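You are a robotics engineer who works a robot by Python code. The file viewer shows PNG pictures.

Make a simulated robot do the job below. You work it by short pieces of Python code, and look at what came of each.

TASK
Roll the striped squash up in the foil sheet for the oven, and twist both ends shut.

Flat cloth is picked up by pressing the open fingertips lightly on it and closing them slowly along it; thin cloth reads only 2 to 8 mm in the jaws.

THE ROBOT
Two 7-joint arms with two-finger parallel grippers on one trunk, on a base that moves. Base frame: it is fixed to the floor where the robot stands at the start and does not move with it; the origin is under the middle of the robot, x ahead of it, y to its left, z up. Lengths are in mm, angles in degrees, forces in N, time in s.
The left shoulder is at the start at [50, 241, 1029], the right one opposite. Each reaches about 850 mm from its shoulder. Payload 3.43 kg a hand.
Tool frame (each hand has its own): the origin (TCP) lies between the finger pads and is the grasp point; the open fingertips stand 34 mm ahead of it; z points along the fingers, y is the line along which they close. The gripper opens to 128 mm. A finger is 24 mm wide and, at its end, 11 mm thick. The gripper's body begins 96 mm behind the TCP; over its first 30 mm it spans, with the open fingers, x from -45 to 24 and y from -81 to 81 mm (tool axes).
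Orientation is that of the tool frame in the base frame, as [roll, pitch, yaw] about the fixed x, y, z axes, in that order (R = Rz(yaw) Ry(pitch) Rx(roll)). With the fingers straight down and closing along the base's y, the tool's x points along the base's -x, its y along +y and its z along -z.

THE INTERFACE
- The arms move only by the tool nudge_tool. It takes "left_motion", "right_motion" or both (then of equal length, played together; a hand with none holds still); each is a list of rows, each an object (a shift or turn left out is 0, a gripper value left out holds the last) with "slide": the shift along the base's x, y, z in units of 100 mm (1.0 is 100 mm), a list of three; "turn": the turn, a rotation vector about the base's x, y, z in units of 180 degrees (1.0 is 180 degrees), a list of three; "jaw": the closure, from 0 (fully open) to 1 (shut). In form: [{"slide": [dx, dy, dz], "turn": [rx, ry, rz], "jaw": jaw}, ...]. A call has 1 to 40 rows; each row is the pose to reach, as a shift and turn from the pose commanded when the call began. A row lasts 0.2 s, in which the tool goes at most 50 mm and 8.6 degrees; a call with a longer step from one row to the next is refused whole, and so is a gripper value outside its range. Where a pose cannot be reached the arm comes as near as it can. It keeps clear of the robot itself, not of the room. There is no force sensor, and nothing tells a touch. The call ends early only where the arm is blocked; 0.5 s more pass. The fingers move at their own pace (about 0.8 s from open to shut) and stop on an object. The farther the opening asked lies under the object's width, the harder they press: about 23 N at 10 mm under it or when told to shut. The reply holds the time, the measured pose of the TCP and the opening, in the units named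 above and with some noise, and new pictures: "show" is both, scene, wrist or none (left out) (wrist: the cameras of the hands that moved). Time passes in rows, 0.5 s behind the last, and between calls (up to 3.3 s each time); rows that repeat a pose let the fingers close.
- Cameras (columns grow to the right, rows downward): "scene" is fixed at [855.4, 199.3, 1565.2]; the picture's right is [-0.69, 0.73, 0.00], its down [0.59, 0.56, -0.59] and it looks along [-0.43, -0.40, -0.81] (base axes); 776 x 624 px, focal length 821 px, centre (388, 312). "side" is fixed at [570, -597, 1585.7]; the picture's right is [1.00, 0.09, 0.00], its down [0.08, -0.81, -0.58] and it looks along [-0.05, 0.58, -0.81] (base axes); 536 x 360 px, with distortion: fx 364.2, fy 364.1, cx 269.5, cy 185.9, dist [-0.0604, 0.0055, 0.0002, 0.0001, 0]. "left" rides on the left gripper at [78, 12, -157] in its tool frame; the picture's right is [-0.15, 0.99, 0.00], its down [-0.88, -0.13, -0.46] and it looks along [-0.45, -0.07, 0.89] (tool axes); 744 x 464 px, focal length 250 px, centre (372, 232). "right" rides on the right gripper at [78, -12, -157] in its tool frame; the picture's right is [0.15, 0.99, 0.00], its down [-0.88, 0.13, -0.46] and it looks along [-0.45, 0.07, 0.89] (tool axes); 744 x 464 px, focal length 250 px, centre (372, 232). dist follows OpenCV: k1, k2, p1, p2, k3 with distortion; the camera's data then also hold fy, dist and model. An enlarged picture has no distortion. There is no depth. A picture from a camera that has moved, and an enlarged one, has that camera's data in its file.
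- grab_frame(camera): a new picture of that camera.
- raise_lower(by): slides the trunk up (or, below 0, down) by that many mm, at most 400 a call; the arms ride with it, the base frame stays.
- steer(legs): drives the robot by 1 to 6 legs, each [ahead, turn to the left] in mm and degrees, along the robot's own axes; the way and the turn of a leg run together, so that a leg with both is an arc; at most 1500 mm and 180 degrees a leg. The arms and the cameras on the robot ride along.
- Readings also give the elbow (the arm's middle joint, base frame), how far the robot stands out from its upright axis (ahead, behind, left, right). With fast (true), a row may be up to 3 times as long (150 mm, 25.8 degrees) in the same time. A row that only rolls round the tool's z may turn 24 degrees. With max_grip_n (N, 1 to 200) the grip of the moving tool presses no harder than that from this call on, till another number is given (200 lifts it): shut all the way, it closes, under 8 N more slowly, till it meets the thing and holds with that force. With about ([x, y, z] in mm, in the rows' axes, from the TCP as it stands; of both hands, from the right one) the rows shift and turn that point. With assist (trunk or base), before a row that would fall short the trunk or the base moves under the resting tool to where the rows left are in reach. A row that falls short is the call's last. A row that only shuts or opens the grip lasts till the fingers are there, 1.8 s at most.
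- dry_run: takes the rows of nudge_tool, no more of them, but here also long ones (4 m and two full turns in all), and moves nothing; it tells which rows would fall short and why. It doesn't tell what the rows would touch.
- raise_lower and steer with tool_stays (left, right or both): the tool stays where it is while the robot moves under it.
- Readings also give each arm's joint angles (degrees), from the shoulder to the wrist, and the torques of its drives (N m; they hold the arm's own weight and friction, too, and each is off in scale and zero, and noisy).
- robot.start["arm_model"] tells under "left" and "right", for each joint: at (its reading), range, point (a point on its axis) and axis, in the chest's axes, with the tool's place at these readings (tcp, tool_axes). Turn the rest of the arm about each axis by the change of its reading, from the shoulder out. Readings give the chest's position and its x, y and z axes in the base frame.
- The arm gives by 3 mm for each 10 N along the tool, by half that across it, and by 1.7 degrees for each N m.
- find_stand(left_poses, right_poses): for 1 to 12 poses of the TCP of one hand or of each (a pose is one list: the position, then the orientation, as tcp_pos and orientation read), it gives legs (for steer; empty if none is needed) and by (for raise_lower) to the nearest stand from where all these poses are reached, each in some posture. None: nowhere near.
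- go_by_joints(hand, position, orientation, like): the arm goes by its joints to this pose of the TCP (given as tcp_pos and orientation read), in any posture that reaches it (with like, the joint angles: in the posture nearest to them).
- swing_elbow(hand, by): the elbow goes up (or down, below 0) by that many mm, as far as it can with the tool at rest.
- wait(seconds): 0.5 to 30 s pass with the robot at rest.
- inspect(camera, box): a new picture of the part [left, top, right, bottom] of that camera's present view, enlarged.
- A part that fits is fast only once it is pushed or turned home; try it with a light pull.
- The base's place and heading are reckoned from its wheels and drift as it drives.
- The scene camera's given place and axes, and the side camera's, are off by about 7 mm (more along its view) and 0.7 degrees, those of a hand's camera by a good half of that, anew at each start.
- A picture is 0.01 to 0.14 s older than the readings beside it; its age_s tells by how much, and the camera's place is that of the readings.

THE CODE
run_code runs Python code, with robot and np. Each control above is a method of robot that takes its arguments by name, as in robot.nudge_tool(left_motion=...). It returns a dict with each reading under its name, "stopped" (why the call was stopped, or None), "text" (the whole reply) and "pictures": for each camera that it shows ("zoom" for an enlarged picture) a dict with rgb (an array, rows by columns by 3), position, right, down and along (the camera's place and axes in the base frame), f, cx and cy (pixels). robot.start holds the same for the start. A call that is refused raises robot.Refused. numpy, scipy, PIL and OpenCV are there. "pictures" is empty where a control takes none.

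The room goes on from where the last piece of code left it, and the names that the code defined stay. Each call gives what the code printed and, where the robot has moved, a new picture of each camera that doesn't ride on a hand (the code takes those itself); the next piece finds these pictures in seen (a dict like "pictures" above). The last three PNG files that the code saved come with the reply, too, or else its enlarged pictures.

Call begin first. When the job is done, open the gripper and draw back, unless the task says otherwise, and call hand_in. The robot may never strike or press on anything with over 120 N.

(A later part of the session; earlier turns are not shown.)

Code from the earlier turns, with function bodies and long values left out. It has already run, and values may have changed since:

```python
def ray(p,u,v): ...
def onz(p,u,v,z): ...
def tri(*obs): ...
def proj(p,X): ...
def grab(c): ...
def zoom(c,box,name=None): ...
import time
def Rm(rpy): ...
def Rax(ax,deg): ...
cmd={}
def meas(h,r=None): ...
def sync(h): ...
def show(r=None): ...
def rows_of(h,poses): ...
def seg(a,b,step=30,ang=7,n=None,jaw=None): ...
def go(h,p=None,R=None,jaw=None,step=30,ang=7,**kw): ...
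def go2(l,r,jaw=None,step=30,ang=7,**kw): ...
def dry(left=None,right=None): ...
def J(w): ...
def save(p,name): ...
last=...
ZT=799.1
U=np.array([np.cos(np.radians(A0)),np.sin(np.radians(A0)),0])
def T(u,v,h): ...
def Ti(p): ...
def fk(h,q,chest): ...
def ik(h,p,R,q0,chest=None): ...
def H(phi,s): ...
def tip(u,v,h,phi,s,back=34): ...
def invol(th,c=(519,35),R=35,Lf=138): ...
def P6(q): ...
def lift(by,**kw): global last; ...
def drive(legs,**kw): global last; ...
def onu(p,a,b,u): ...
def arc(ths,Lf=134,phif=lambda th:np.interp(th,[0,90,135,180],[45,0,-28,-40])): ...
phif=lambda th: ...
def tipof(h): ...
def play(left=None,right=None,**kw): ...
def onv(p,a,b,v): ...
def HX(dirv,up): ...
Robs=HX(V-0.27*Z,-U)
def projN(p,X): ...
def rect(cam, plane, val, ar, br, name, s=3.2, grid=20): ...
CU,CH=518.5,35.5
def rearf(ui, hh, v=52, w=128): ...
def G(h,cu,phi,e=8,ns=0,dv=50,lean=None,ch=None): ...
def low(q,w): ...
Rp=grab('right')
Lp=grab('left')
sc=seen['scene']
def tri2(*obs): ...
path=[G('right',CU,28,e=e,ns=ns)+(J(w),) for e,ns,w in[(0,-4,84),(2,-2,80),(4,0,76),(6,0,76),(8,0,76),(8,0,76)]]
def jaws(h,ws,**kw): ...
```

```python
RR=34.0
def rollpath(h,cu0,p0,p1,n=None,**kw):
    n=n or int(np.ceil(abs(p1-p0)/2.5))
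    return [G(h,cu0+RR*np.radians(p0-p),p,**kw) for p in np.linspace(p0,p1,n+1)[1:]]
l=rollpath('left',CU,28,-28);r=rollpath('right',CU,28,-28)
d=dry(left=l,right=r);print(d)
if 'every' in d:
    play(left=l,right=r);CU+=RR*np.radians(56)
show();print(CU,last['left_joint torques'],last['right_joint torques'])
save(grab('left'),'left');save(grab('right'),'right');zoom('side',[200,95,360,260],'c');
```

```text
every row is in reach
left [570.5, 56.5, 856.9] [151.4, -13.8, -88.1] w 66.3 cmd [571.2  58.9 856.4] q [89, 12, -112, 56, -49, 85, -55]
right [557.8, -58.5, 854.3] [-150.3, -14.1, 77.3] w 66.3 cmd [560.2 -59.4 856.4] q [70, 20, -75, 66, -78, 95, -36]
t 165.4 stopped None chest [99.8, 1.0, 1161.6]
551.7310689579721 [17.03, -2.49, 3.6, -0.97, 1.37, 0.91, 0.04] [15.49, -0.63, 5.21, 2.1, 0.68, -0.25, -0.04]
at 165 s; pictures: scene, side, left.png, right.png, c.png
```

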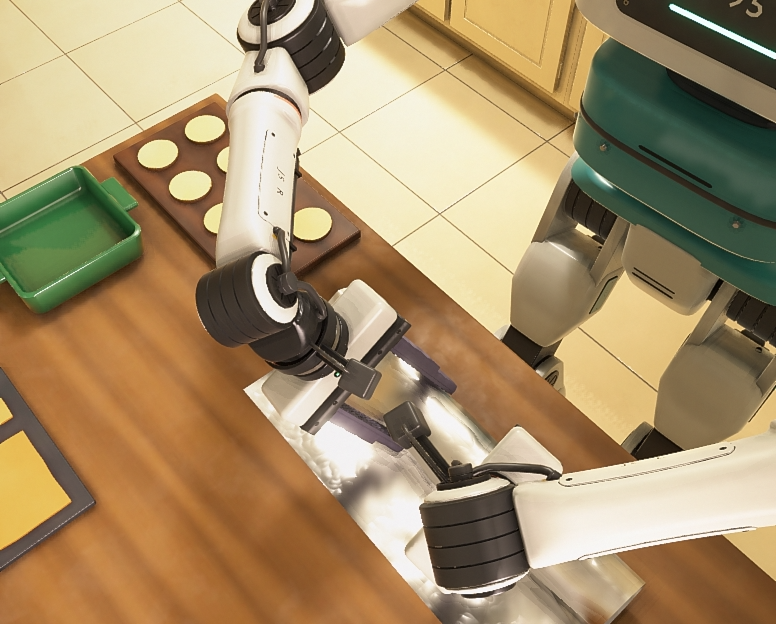

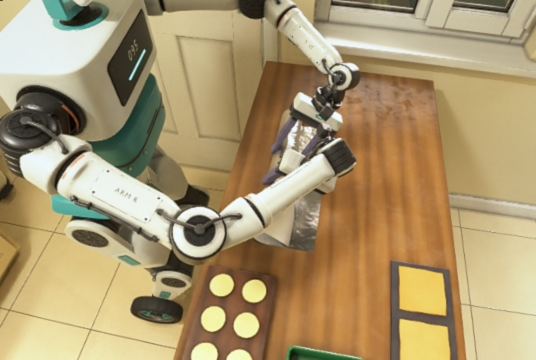

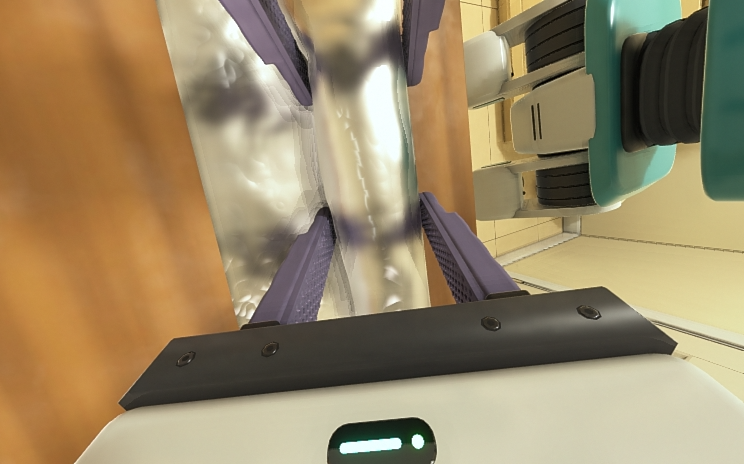

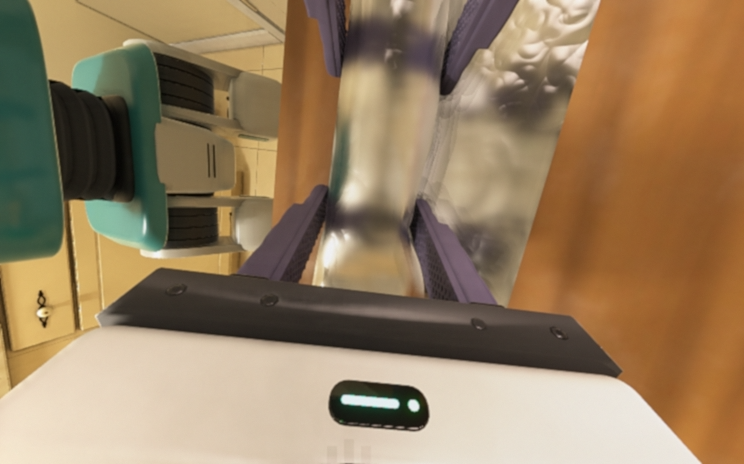

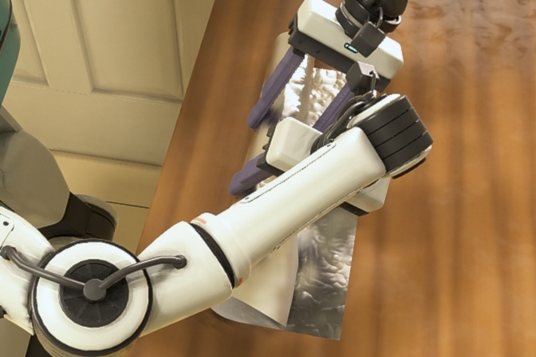

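```python
def regrip(h,cu,p0,p1,wo=84,wc=67,close=True,**kw):
    # open with the low finger nearly still, swing round the roll, close again
    def q(p,w):
        k=np.clip(p/26.,-1,1)
        return G(h,cu,p,e=8-3*abs(k)*(w-wc)/(wo-wc),ns=k*max(0,(w-wc)/2-3),**kw)+(J(w),)
    P=[q(p0,w) for w in(wc+3,wc+7,wc+11,wo,wo)]+[q(p,wo) for p in np.linspace(p0,p1,int(abs(p1-p0)/4)+2)[1:]]
    if close: P+=[q(p1,w) for w in(wc+11,wc+7,wc+3)]+[G(h,cu,p1,**kw)+(J(w),) for w in(64,58,58,58)]
    print('lowest',min(low(x,max(wc,(1-x[2])*128)) for x in P))
    d=dry(**{h:P})
    if 'every' not in d: print(d);return False
    return play(**{h:P})
regrip('right',CU,-28,28);show()
save(grab('right'),'right');zoom('side',[200,95,360,260],'c');zoom('scene',[230,260,680,624],'b');
```

```text
lowest 4.3
left [570.2, 56.3, 856.9] [151.7, -13.8, -87.9] w 66.4 cmd [571.2  58.9 856.4] q [89, 12, -112, 56, -49, 85, -55]
right [535.5, -56.8, 855.7] [151.5, -14.0, 92.1] w 67.0 cmd [537.2 -57.2 856.4] q [66, 37, -87, 124, -140, 76, 1]
t 171.4 stopped None chest [99.7, 1.2, 1161.9]
at 172 s; pictures: scene, side, right.png, c.png, b.png
```

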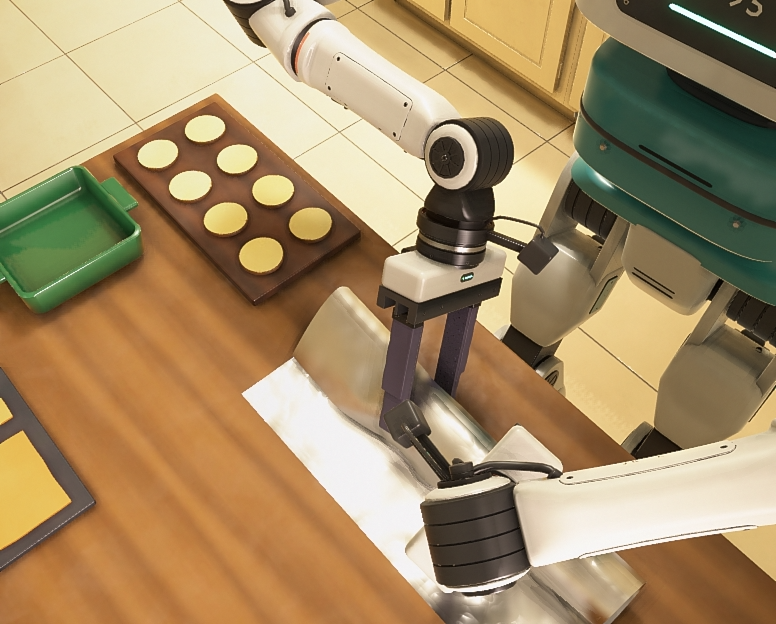

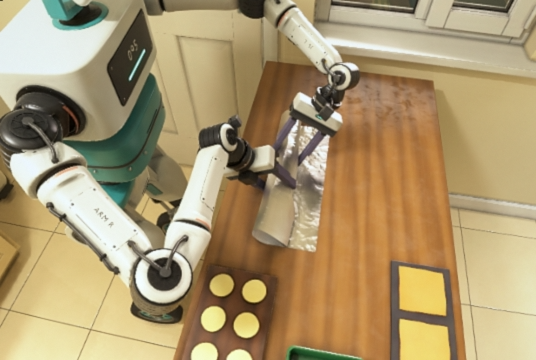

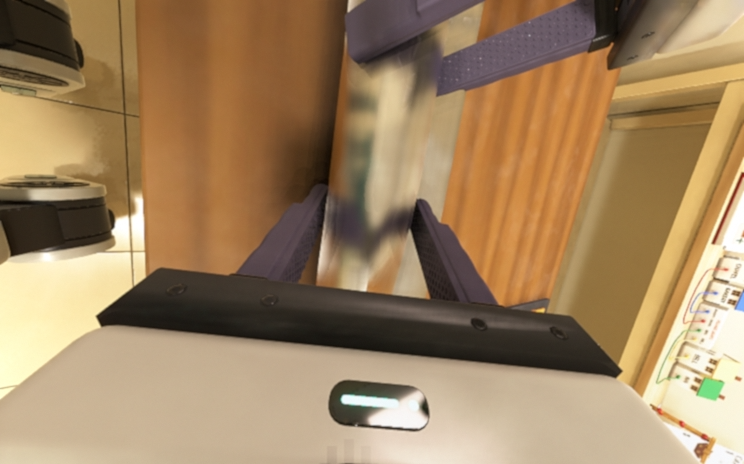

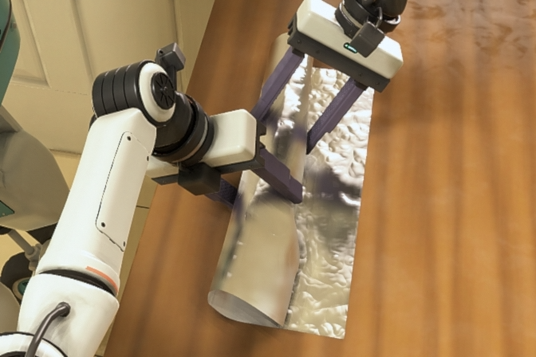

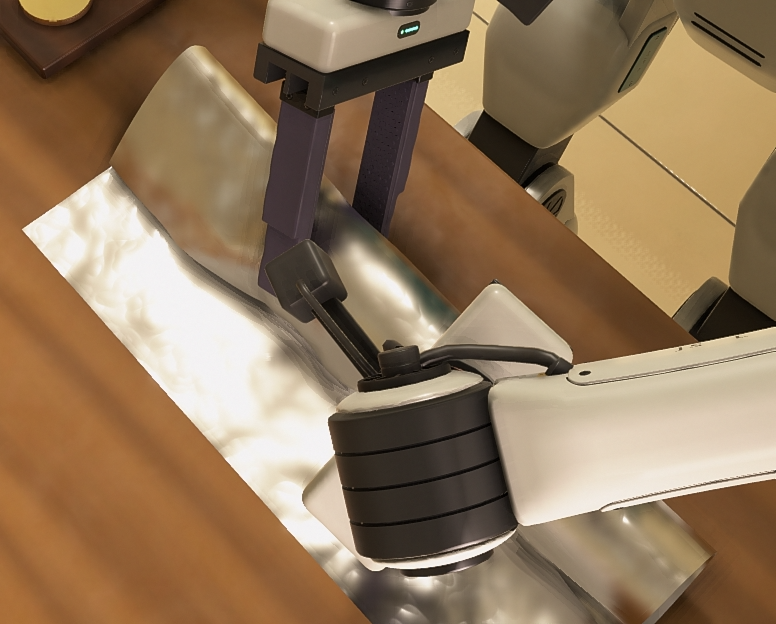

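```python
PH={'left':-28,'right':28}
def roll(d):
    global CU
    n=int(np.ceil(d/2.5))
    l=rollpath('left',CU,PH['left'],PH['left']-d,n);r=rollpath('right',CU,PH['right'],PH['right']-d,n)
    t=dry(left=l,right=r)
    if 'every' not in t: print(t);return False
    ok=play(left=l,right=r);CU+=RR*np.radians(d)
    for h in PH: PH[h]-=d
    print('CU',round(CU,1),PH,last['left_width'],last['right_width'])
    return ok
def rg(h,p,**kw):
    ok=regrip(h,CU,PH[h],p,**kw)
    if ok: PH[h]=p
    return ok
rg('left',3,wo=80) and roll(31)
save(grab('left'),'left')
rg('left',-3,wo=80)
show()
save(grab('right'),'right');zoom('side',[200,95,360,260],'c');
```

```text
lowest 4.5
CU 570.1 {'left': -28, 'right': -3} 66.6 66.5
lowest 4.5
left [578.6, 56.9, 861.6] [177.2, -16.0, -94.5] w 66.9 cmd [579.3  58.1 859.2] q [100, 23, -119, 88, -65, 55, -42]
right [567.7, -61.1, 857.4] [-176.6, -15.9, 83.9] w 66.4 cmd [568.3 -60.1 859.2] q [71, 30, -78, 94, -97, 79, -24]
t 185.2 stopped None chest [99.1, 1.0, 1164.0]
at 185 s; pictures: scene, side, left.png, right.png, c.png
```

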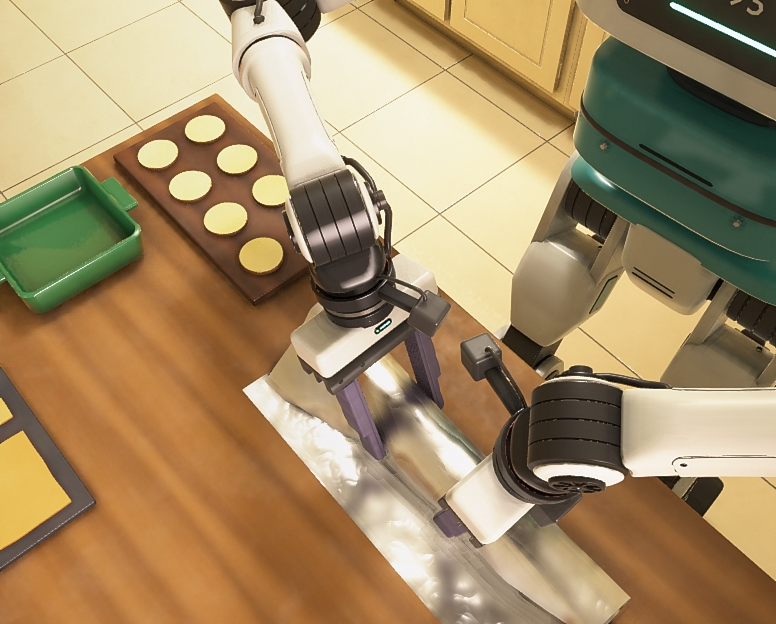

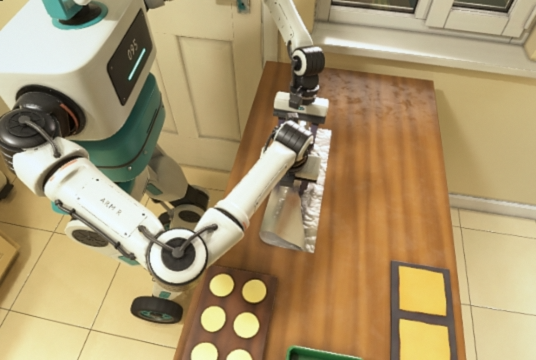

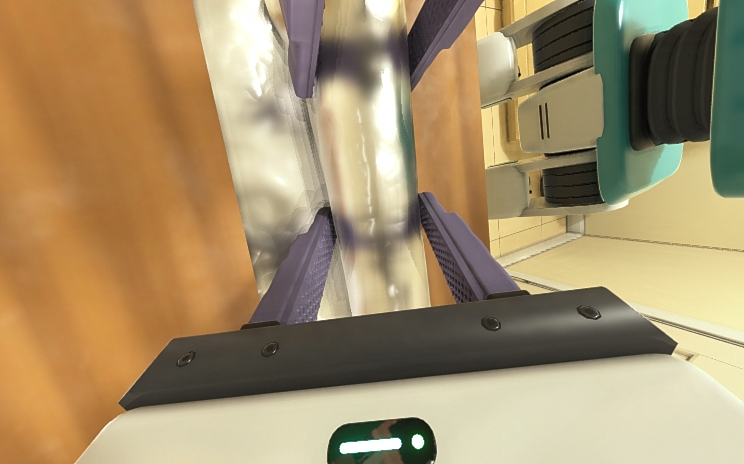

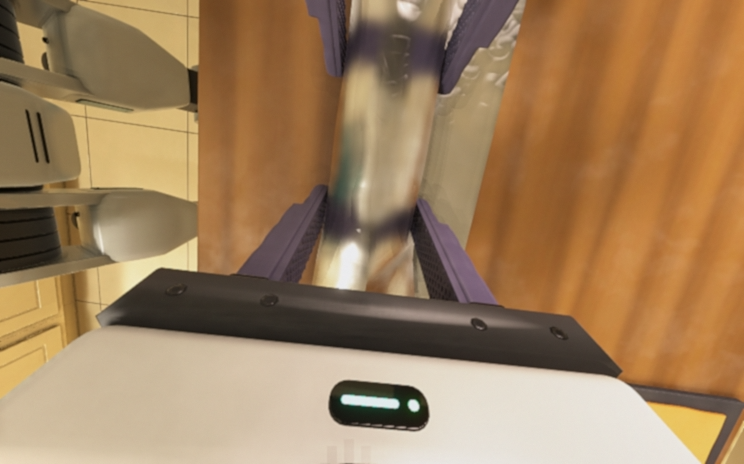

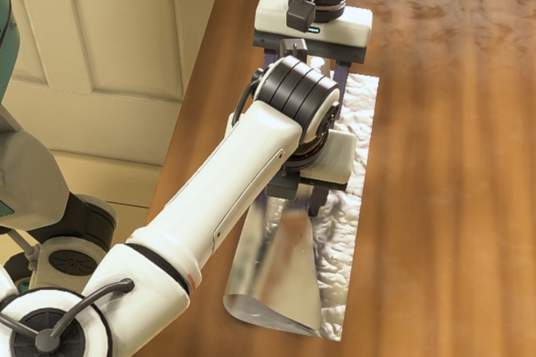

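```python
jaws('right',[70,76,84,84])
go('right',*G('right',CU,-3,e=-110),step=12)
def to_obs(u=640,v=-215,hh=105):
    go('right',T(u-40,v,200),H(0,1),jaw=1);go('right',T(u,v,190),Robs);go('right',T(u,v,hh),Robs)
print(dry(right=[(T(600,-215,200),H(0,1)),(T(640,-215,190),Robs),(T(640,-215,105),Robs)]))
to_obs();show()
rect('right','v',-150,(470,740),(-20,140),'a')
zoom('side',[200,95,360,260],'c');zoom('scene',[230,260,680,624],'b');
```

```text
right hand would fall short: row 3 (row 3: joint 7 at its end (1 is at the shoulder); short by 17.0 mm and 0.0 degrees; another posture of the arm reaches the last pose; with assist the robot looks for a place from which the rows are in reach)
OFF right 20.0 0.4
['t: 196.5', 'right hand out of reach, approached as far as the arm can: row 3 (row 3: joint 7 at its end (1 is at the shoulder); short by 21.0 mm and 0.0 degrees)', "right joints allow a turn about the tool's z of: [340.0, 0.0]"]
left [578.0, 57.0, 861.5] [177.0, -16.2, -94.6] w 66.0 cmd [579.3  58.1 859.2] q [100, 23, -119, 87, -64, 56, -43]
right [614.5, -273.4, 923.9] [105.3, -0.1, 174.4] w 0.1 cmd [ 617.4 -273.2  904.1] q [34, 24, 17, 62, -92, 112, -173]
t 196.5 stopped None chest [99.6, 1.0, 1163.5]
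at 197 s; pictures: scene, side, a.png, c.png, b.png
```

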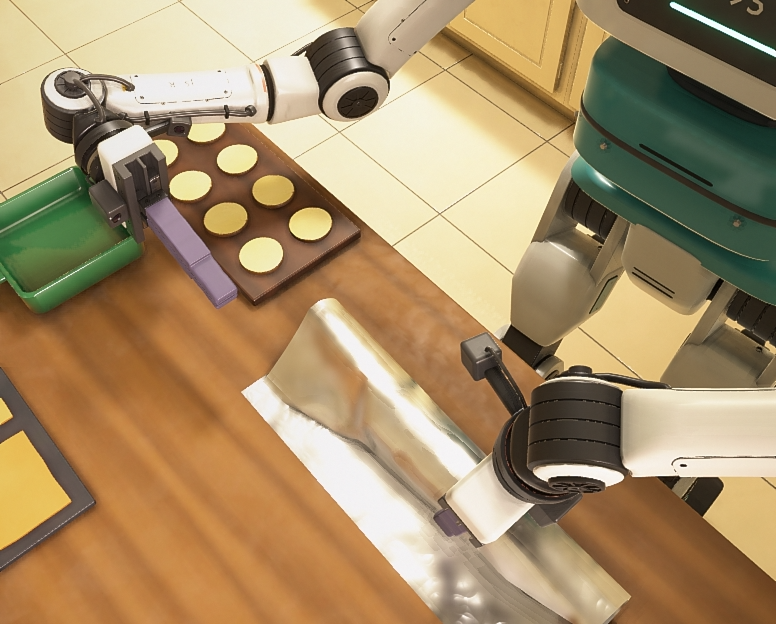

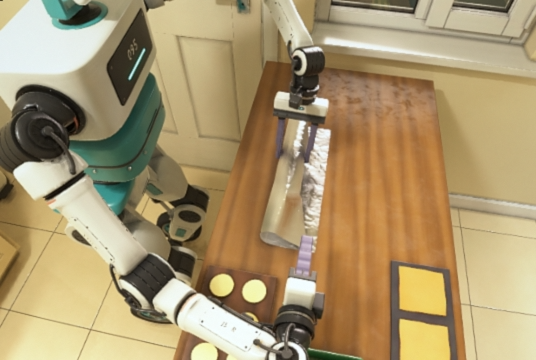

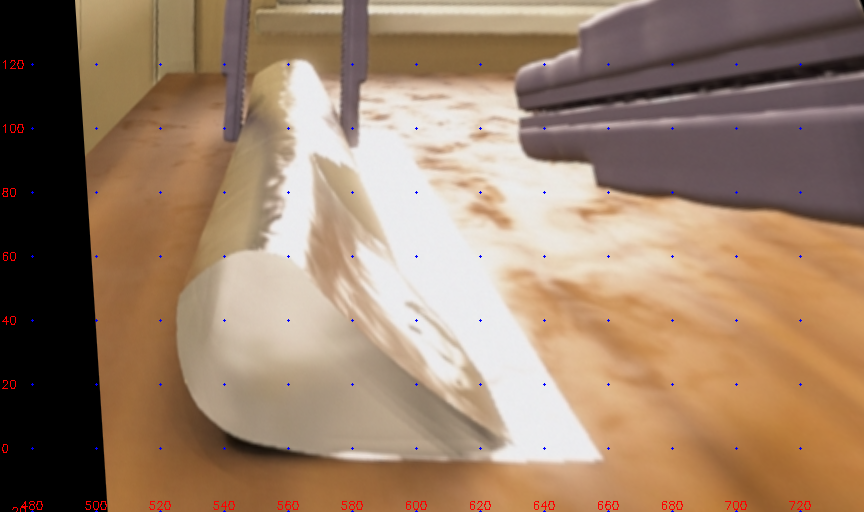

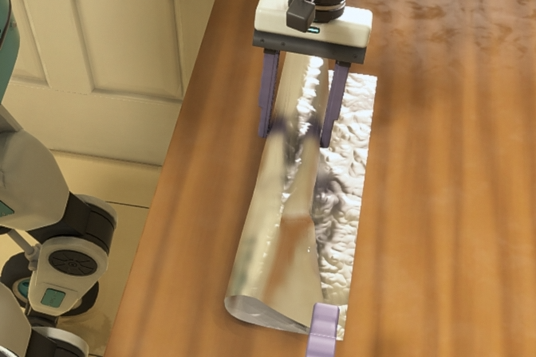

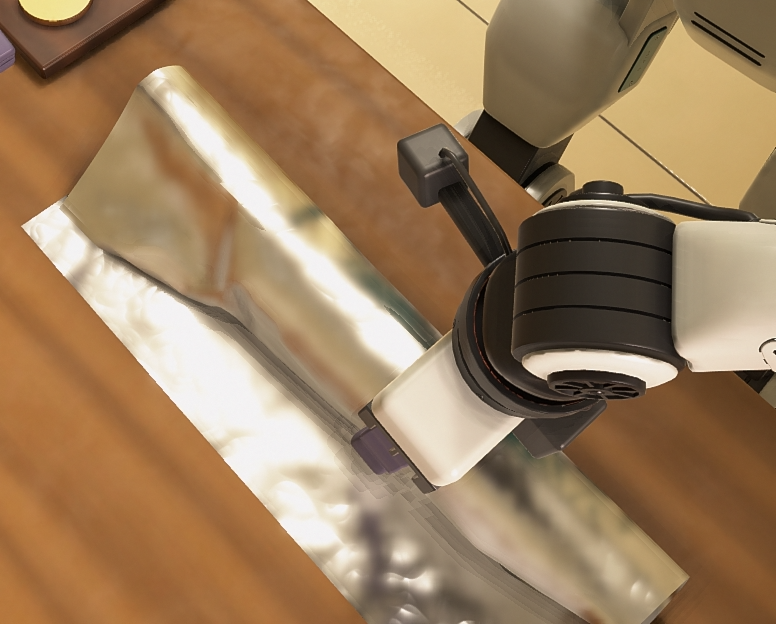

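```python
sync('right')
sc=seen['scene']
print([Ti(onz(sc,a,b,ZT+2)) for a,b in[(243,392),(268,377),(288,403),(325,428),(360,442),(500,573),(560,615)]])
go('right',T(630,-215,190),Robs);go('right',T(590,-150,200),H(0,1),jaw=0)
def FF(h,uf,hh,v,phi,w):
    # front finger's inner tip edge at (uf,hh)
    s=-1 if h=='left' else 1;f=np.radians(phi)
    return tip(uf-w/2*np.cos(f),v,hh-w/2*np.sin(f),phi,s)+(J(w),)
q=FF('right',640,60,-110,0,128);go('right',q[0],q[1])
q=FF('right',640,3.6,-110,0,128);go('right',q[0],q[1],step=8)
print(tipof('right'))
P=[FF('right',uf,3.6,-110,0,128-4*((640-uf)//6)) for uf in range(637,600,-3)]
play(right=P);print(tipof('right'),last['right_width'])
save(grab('right'),'right');zoom('side',[220,150,340,265],'c');zoom('scene',[230,260,500,500],'b');
```

```text
[array([ 654.7, -160.4,    2. ]), array([ 623.3, -157.8,    2. ]), array([ 626.7, -117.7,    2. ]), array([615.8, -68.5,   2. ]), array([598.9, -32. ,   2. ]), array([588.5, 157.9,   2. ]), array([575.2, 220.6,   2. ])]
[ 575.3 -107.4    3.4]
[ 549.6 -107.     3.7] 104.1
at 214 s; pictures: scene, side, right.png, c.png, b.png
```

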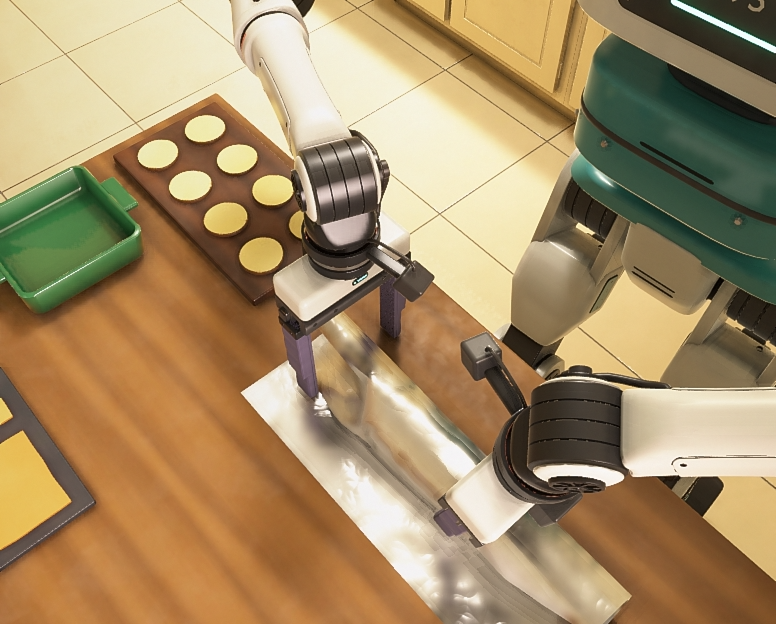

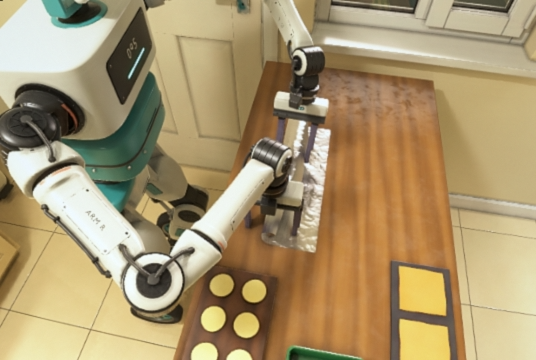

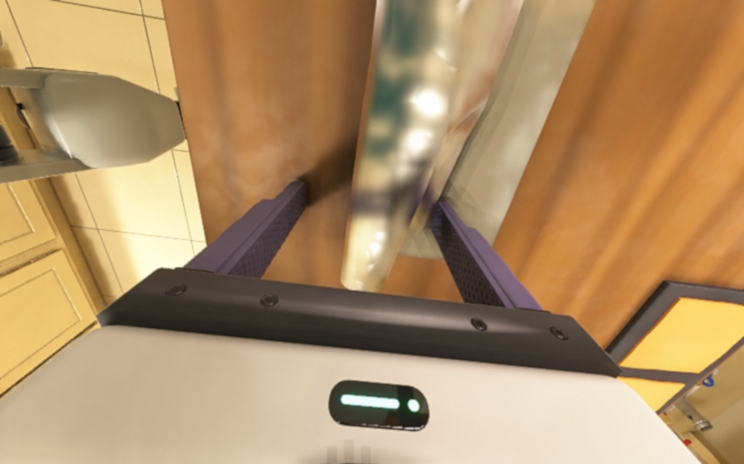

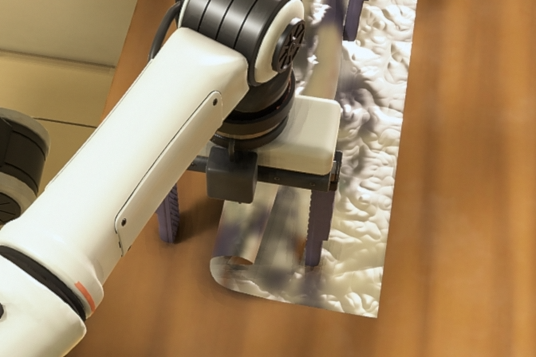

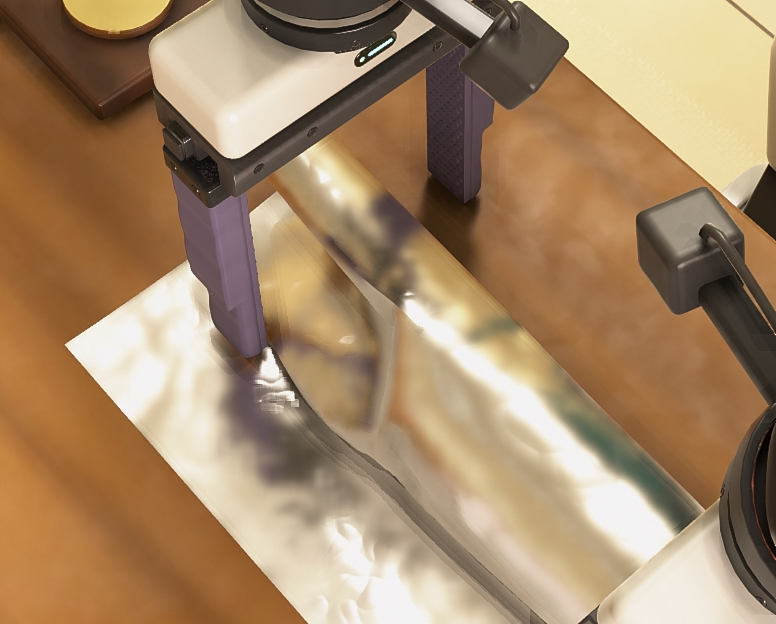

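```python
t1=time.time()
q=FF('right',628,6,-110,0,116);go('right',q[0],q[1],jaw=q[2],step=5)
q=FF('right',635,100,-110,0,116);go('right',q[0],q[1],step=15)
to_obs(u=620,v=-215,hh=115);show()
rect('right','v',-150,(470,740),(-20,140),'a')
zoom('side',[200,95,360,260],'c');zoom('scene',[230,260,500,500],'b');
print(time.time()-t1)
```

```text
left [575.9, 56.7, 862.2] [177.1, -16.1, -94.5] w 66.0 cmd [579.3  58.1 859.2] q [99, 23, -119, 87, -65, 55, -43]
right [596.9, -269.0, 915.7] [104.8, -0.9, 174.5] w 0.0 cmd [ 597.5 -271.4  914.1] q [30, 23, 18, 66, -92, 112, -172]
t 227.3 stopped None chest [98.4, 1.7, 1170.4]
377.0058162212372
at 228 s; pictures: scene, side, a.png, c.png, b.png
```

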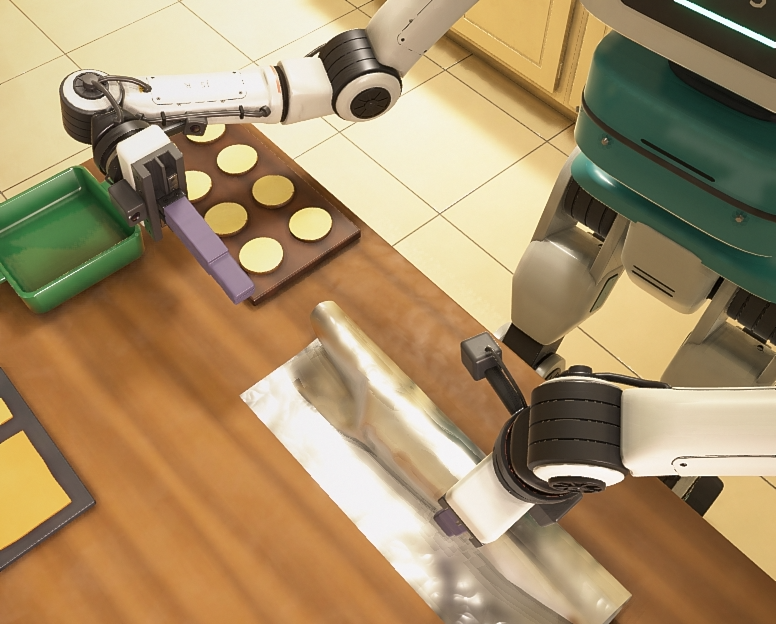

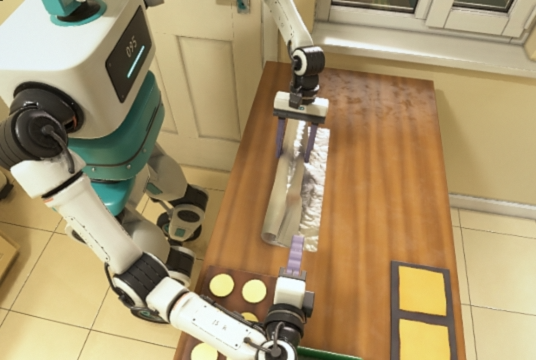

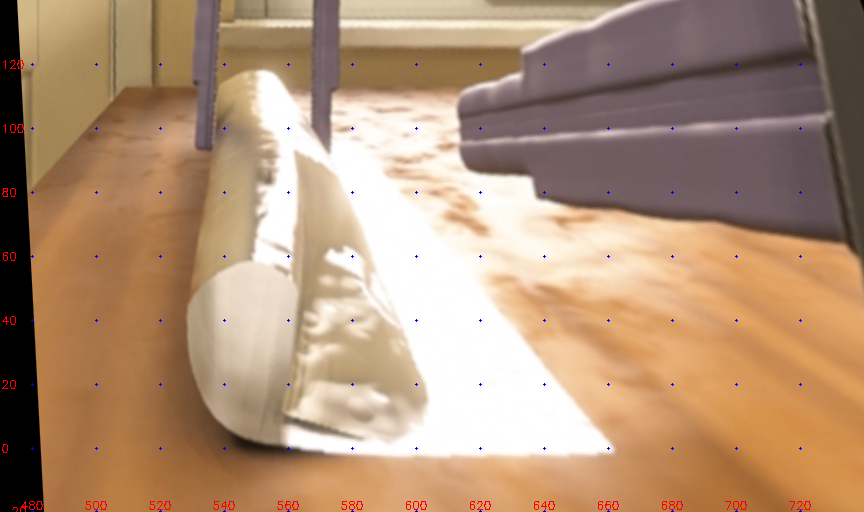

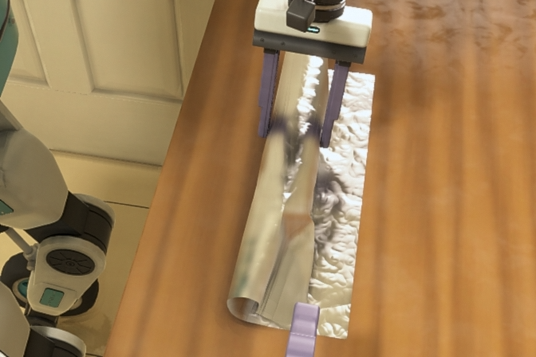

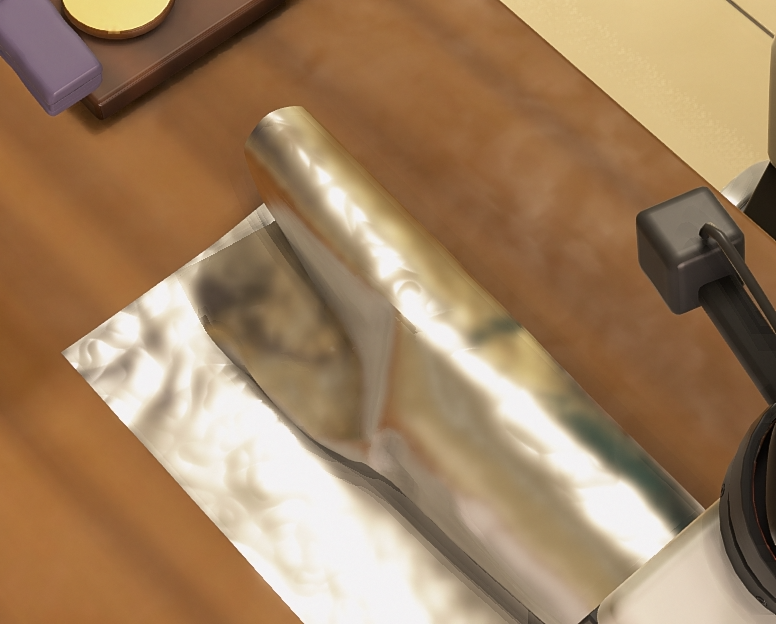

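```python
t1=time.time()
F=dict(step=45,ang=8.4)
go('right',T(610,-200,190),Robs,**F)
go('right',*G('right',CU,-3,e=-100),jaw=J(90),**F)
go('right',*G('right',CU,-3,e=-30),step=30);go('right',*G('right',CU,-3),step=12)
jaws('right',[76,68,58,58],max_grip_n=18)
jaws('left',[72,84,90])
go('left',*G('left',CU,-3,e=-75),step=25)
q=FF('left',645,100,205,0,128);go('left',q[0],q[1],jaw=0,**F)
show()
Lp=grab('left');save(Lp,'left');zoom('scene',[430,400,776,624],'b')
print(time.time()-t1)
```

```text
left [598.4, 148.8, 933.3] [-179.7, 0.0, -95.7] w 127.4 cmd [597.5 150.5 933.1] q [112, 27, -122, 91, -69, 69, -42]
right [568.1, -56.7, 860.9] [-176.8, -16.2, 83.3] w 66.7 cmd [568.3 -60.1 859.2] q [58, 26, -61, 93, -108, 90, -26]
t 240.3 stopped None chest [99.8, 1.9, 1169.1]
436.44353556632996
at 240 s; pictures: scene, side, left.png, b.png
```

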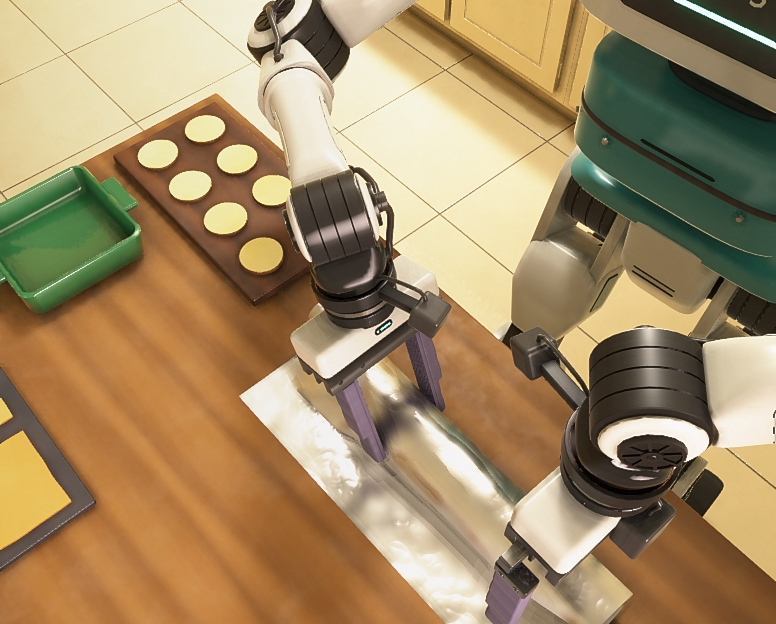

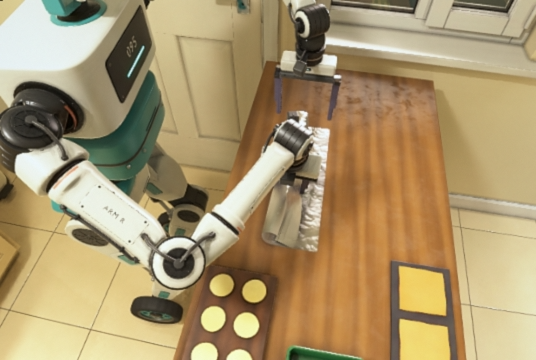

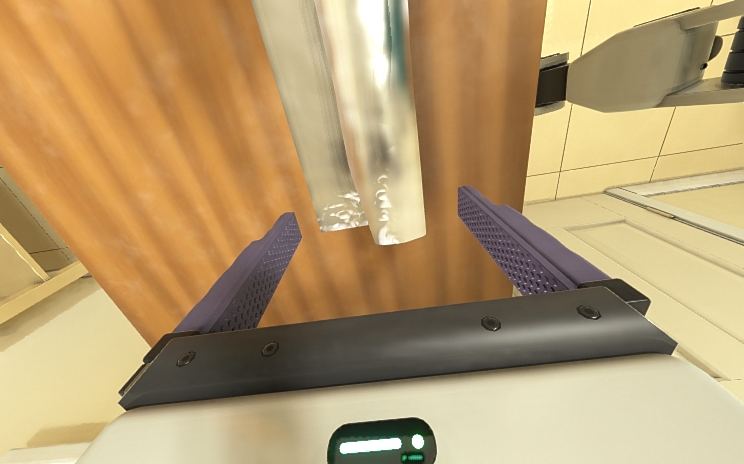

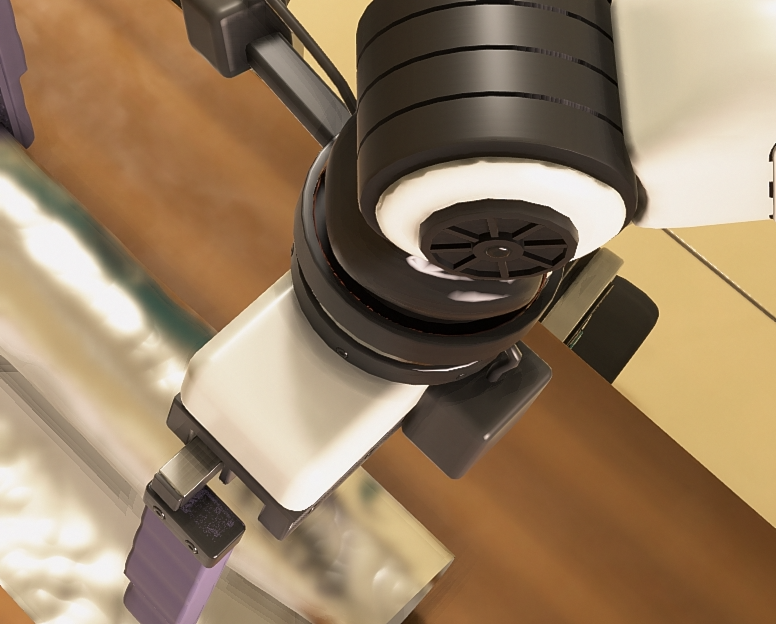

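```python
p=zoom('left',[270,90,470,260],'a')
print([Ti(onz(Lp,a,b,ZT+2)) for a,b in[(321,231),(367,226),(345,150),(322,30),(252,0)]],[Ti(onz(Lp,a,b,ZT+30)) for a,b in[(426,235),(345,150),(322,30),(410,30)]])
zoom('side',[240,90,350,170],'c');
```

```text
[array([658.2, 260.5,   2. ]), array([597.6, 262.5,   2. ]), array([606.6, 165.5,   2. ]), array([606.1,  57.4,   2. ]), array([662.5,  27.1,   2. ])] [array([527.4, 271.7,  30. ]), array([602.9, 161.8,  30. ]), array([602.5,  64. ,  30. ]), array([529.6,  75.4,  30. ])]
at 240 s; pictures: a.png, c.png
```

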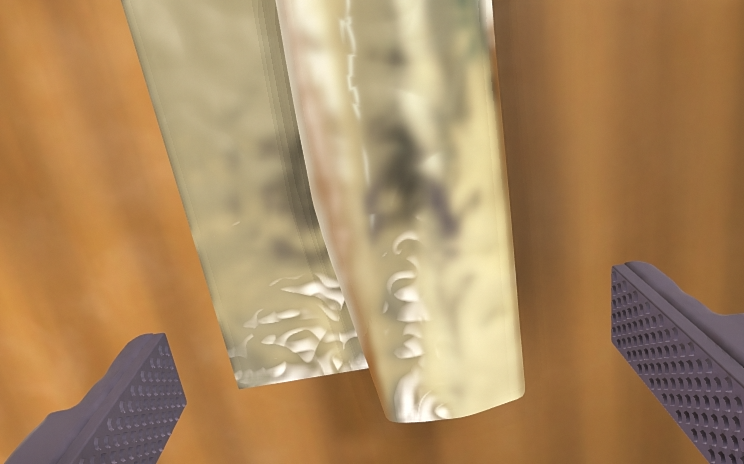

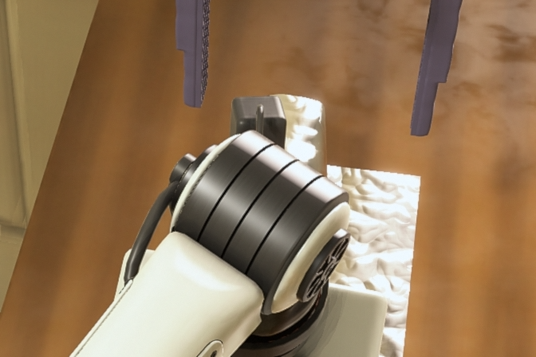

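```python
t1=time.time()
go('left',*G('left',CU,20,e=-75),jaw=J(88),**F)
play(left=seg(cmd['left'],G('left',CU,20,e=4,ns=3),step=20)+[G('left',CU,24,e=5,ns=3)+(J(80),),G('left',CU,28,e=6,ns=2)+(J(74),)]+[G('left',CU,28)+(J(w),) for w in(68,58,58)])
PH={'left':28,'right':-3}
CU-=50
go2(G('left',CU,28,ch=CH+1),G('right',CU,-3,ch=CH+1),step=12)
def roll(d):
    global CU
    n=int(np.ceil(d/4))
    l=rollpath('left',CU,PH['left'],PH['left']-d,n);r=rollpath('right',CU,PH['right'],PH['right']-d,n)
    t=dry(left=l,right=r)
    if 'every' not in t: print(t);return False
    ok=play(left=l,right=r);CU+=RR*np.radians(d)
    for h in PH: PH[h]-=d
    print('CU',round(CU,1),PH,last['left_width'],last['right_width'])
    return ok
def regrip(h,cu,p0,p1,wo=82,wc=68,close=True,**kw):
    def q(p,w):
        k=np.clip(p/26.,-1,1)
        return G(h,cu,p,e=8-3*abs(k)*(w-wc)/(wo-wc),ns=k*max(0,(w-wc)/2-2.5),**kw)+(J(w),)
    P=[q(p0,w) for w in(wc+5,wo,wo)]+[q(p,wo) for p in np.linspace(p0,p1,int(abs(p1-p0)/7)+2)[1:]]
    if close: P+=[q(p1,wc+6)]+[G(h,cu,p1,**kw)+(J(w),) for w in(66,58,58)]
    d=dry(**{h:P})
    if 'every' not in d: print(d);return False
    return play(**{h:P})
roll(25) and rg('right',28) and roll(31)
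show();print(time.time()-t1)
save(grab('left'),'left');save(grab('right'),'right');zoom('side',[200,95,360,260],'c');
```

```text
CU 535.0 {'left': 3, 'right': -28} 66.3 66.3
CU 553.4 {'left': -28, 'right': -3} 66.4 66.4
left [570.7, 57.5, 856.7] [151.1, -14.2, -87.9] w 66.4 cmd [572.8  58.7 856.4] q [86, 11, -110, 53, -51, 86, -57]
right [552.8, -55.8, 859.8] [-176.8, -16.0, 83.7] w 66.4 cmd [551.6 -58.6 859.2] q [58, 28, -64, 97, -108, 89, -23]
t 254.1 stopped None chest [100.0, 0.4, 1175.3]
410.78120732307434
at 255 s; pictures: scene, side, left.png, right.png, c.png
```

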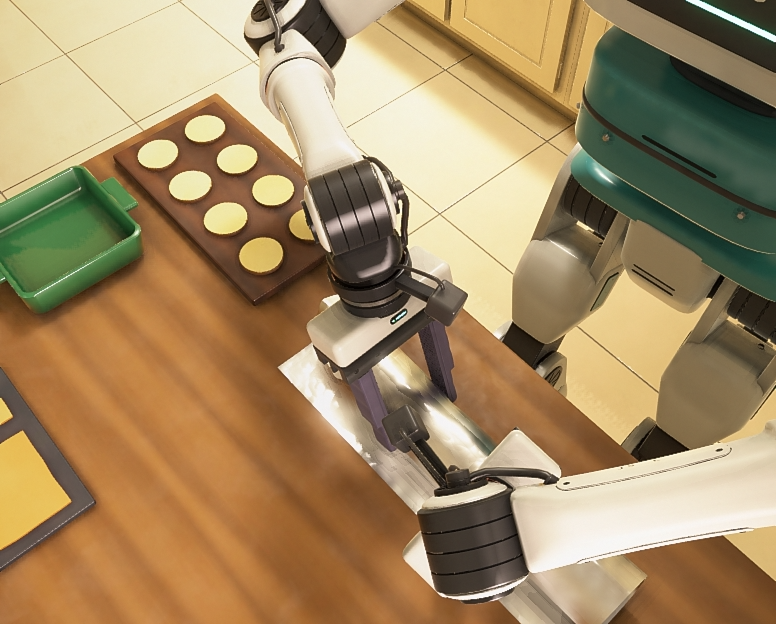

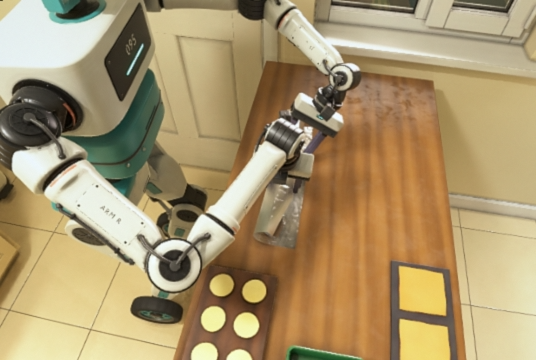

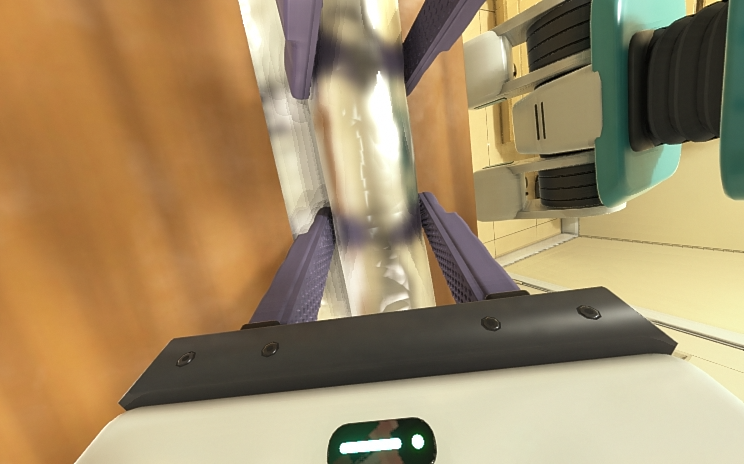

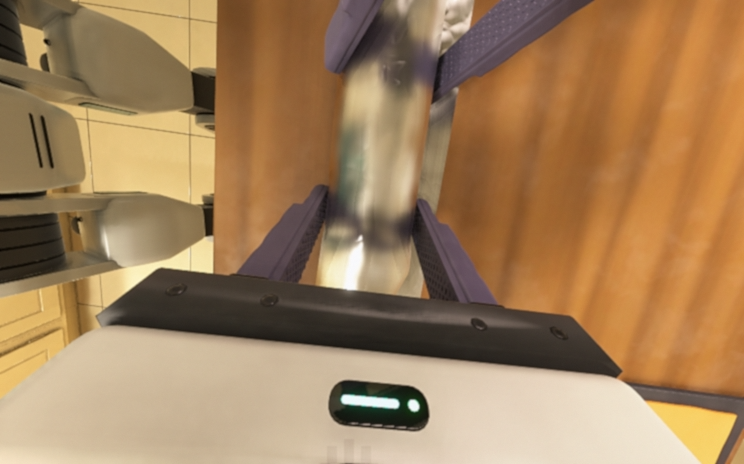

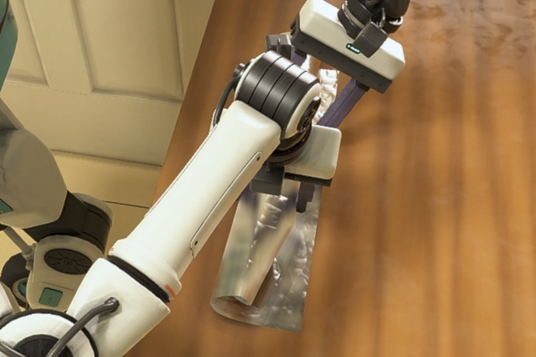

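```python
t1=time.time()
rg('left',28) and rg('right',28)
zoom('scene',[230,260,680,624],'b');zoom('side',[200,95,360,260],'a')
CU-=25
go2(G('left',CU,28,ch=CH+1),G('right',CU,28,ch=CH+1),step=12)
roll(56) and rg('left',28) and rg('right',28)
show();print(time.time()-t1)
zoom('side',[200,95,360,260],'c');
```

```text
CU 561.6 {'left': -28, 'right': -28} 67.3 66.7
left [557.6, 58.6, 858.1] [-150.7, -14.3, -103.1] w 66.3 cmd [557.9  60.1 856.4] q [99, 33, -123, 119, -132, 45, 8]
right [546.5, -57.3, 856.1] [151.2, -14.3, 92.1] w 66.6 cmd [547.  -58.1 856.4] q [53, 35, -74, 121, -145, 80, -9]
t 277.5 stopped None chest [99.3, 0.6, 1172.1]
750.2161209583282
at 278 s; pictures: scene, side, b.png, a.png, c.png
```

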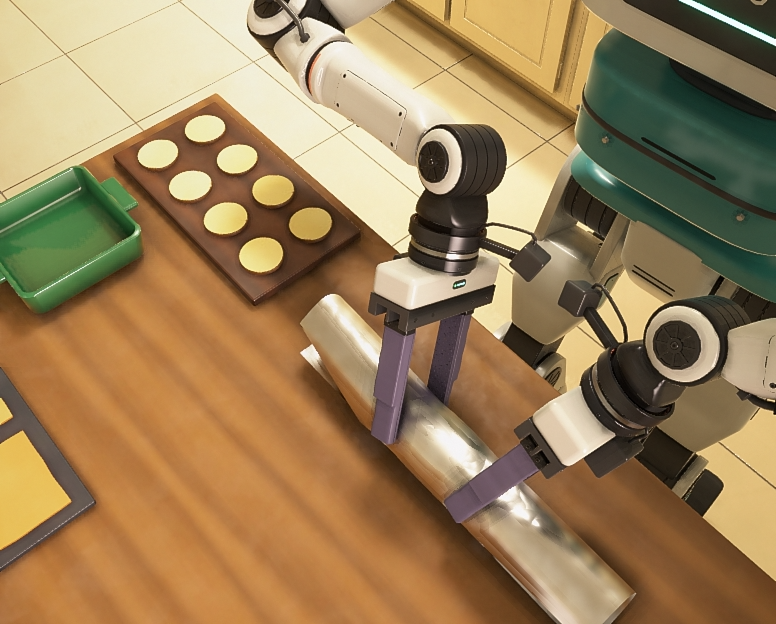

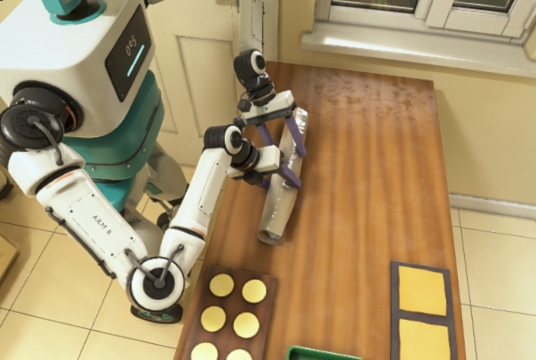

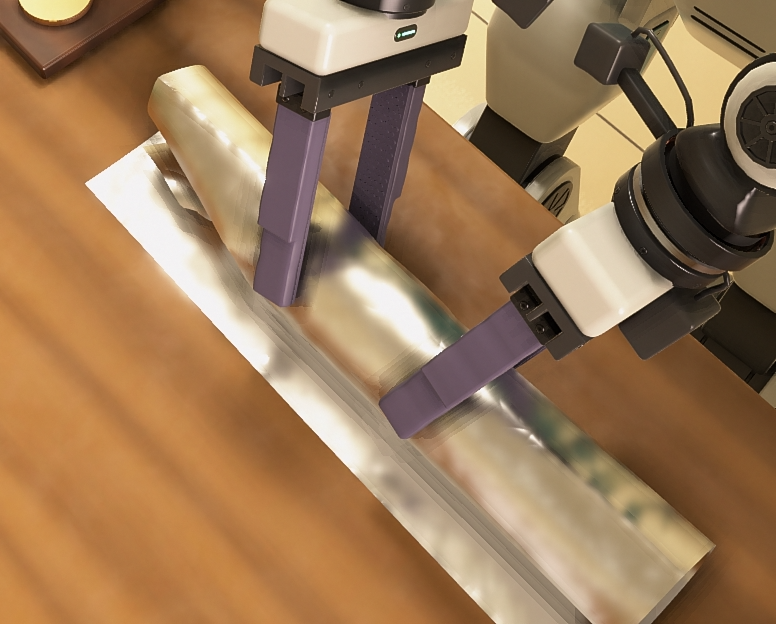

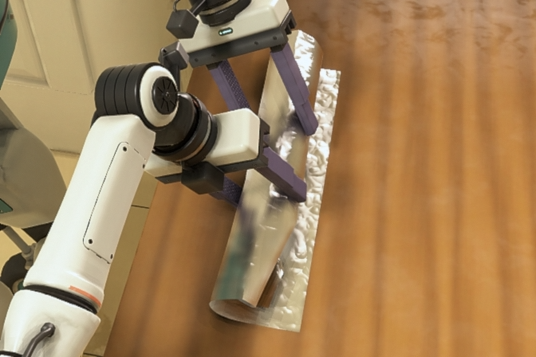

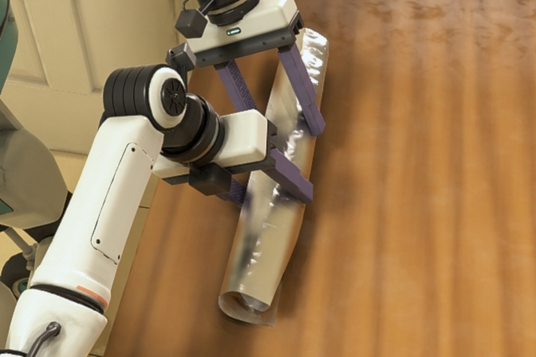

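```python
t1=time.time()
CU-=30
go2(G('left',CU,28,ch=CH+1),G('right',CU,28,ch=CH+1),step=15)
roll(56) and rg('right',28)
play(left=[G('left',CU,-28,e=6,ns=-3)+(J(76),),G('left',CU,-26,e=3,ns=-6)+(J(88),),G('left',CU,-20,e=-10,ns=-6)+(J(92),)]+seg(G('left',CU,-20,e=-10,ns=-6),G('left',CU+20,12,e=-60,dv=30,lean=25),ang=8))
play(right=rollpath('right',CU,28,-10,10));CU+=RR*np.radians(38);PH['right']=-10
show();print(CU,time.time()-t1)
save(grab('left'),'left');save(grab('right'),'right');zoom('side',[200,95,360,260],'c');
```

```text
CU 564.8 {'left': -28, 'right': -28} 66.7 66.7
left [572.2, 42.3, 923.7] [-166.4, -24.2, -101.0] w 91.7 cmd [572.4  43.7 923.4] q [105, 33, -118, 105, -80, 41, -31]
right [588.8, -58.3, 858.6] [-169.3, -15.7, 81.7] w 66.6 cmd [588.4 -62.  858.9] q [63, 22, -65, 79, -100, 90, -32]
t 289.9 stopped None chest [98.5, 1.3, 1176.2]
587.3697000836753 544.6068816184998
at 290 s; pictures: scene, side, left.png, right.png, c.png
```

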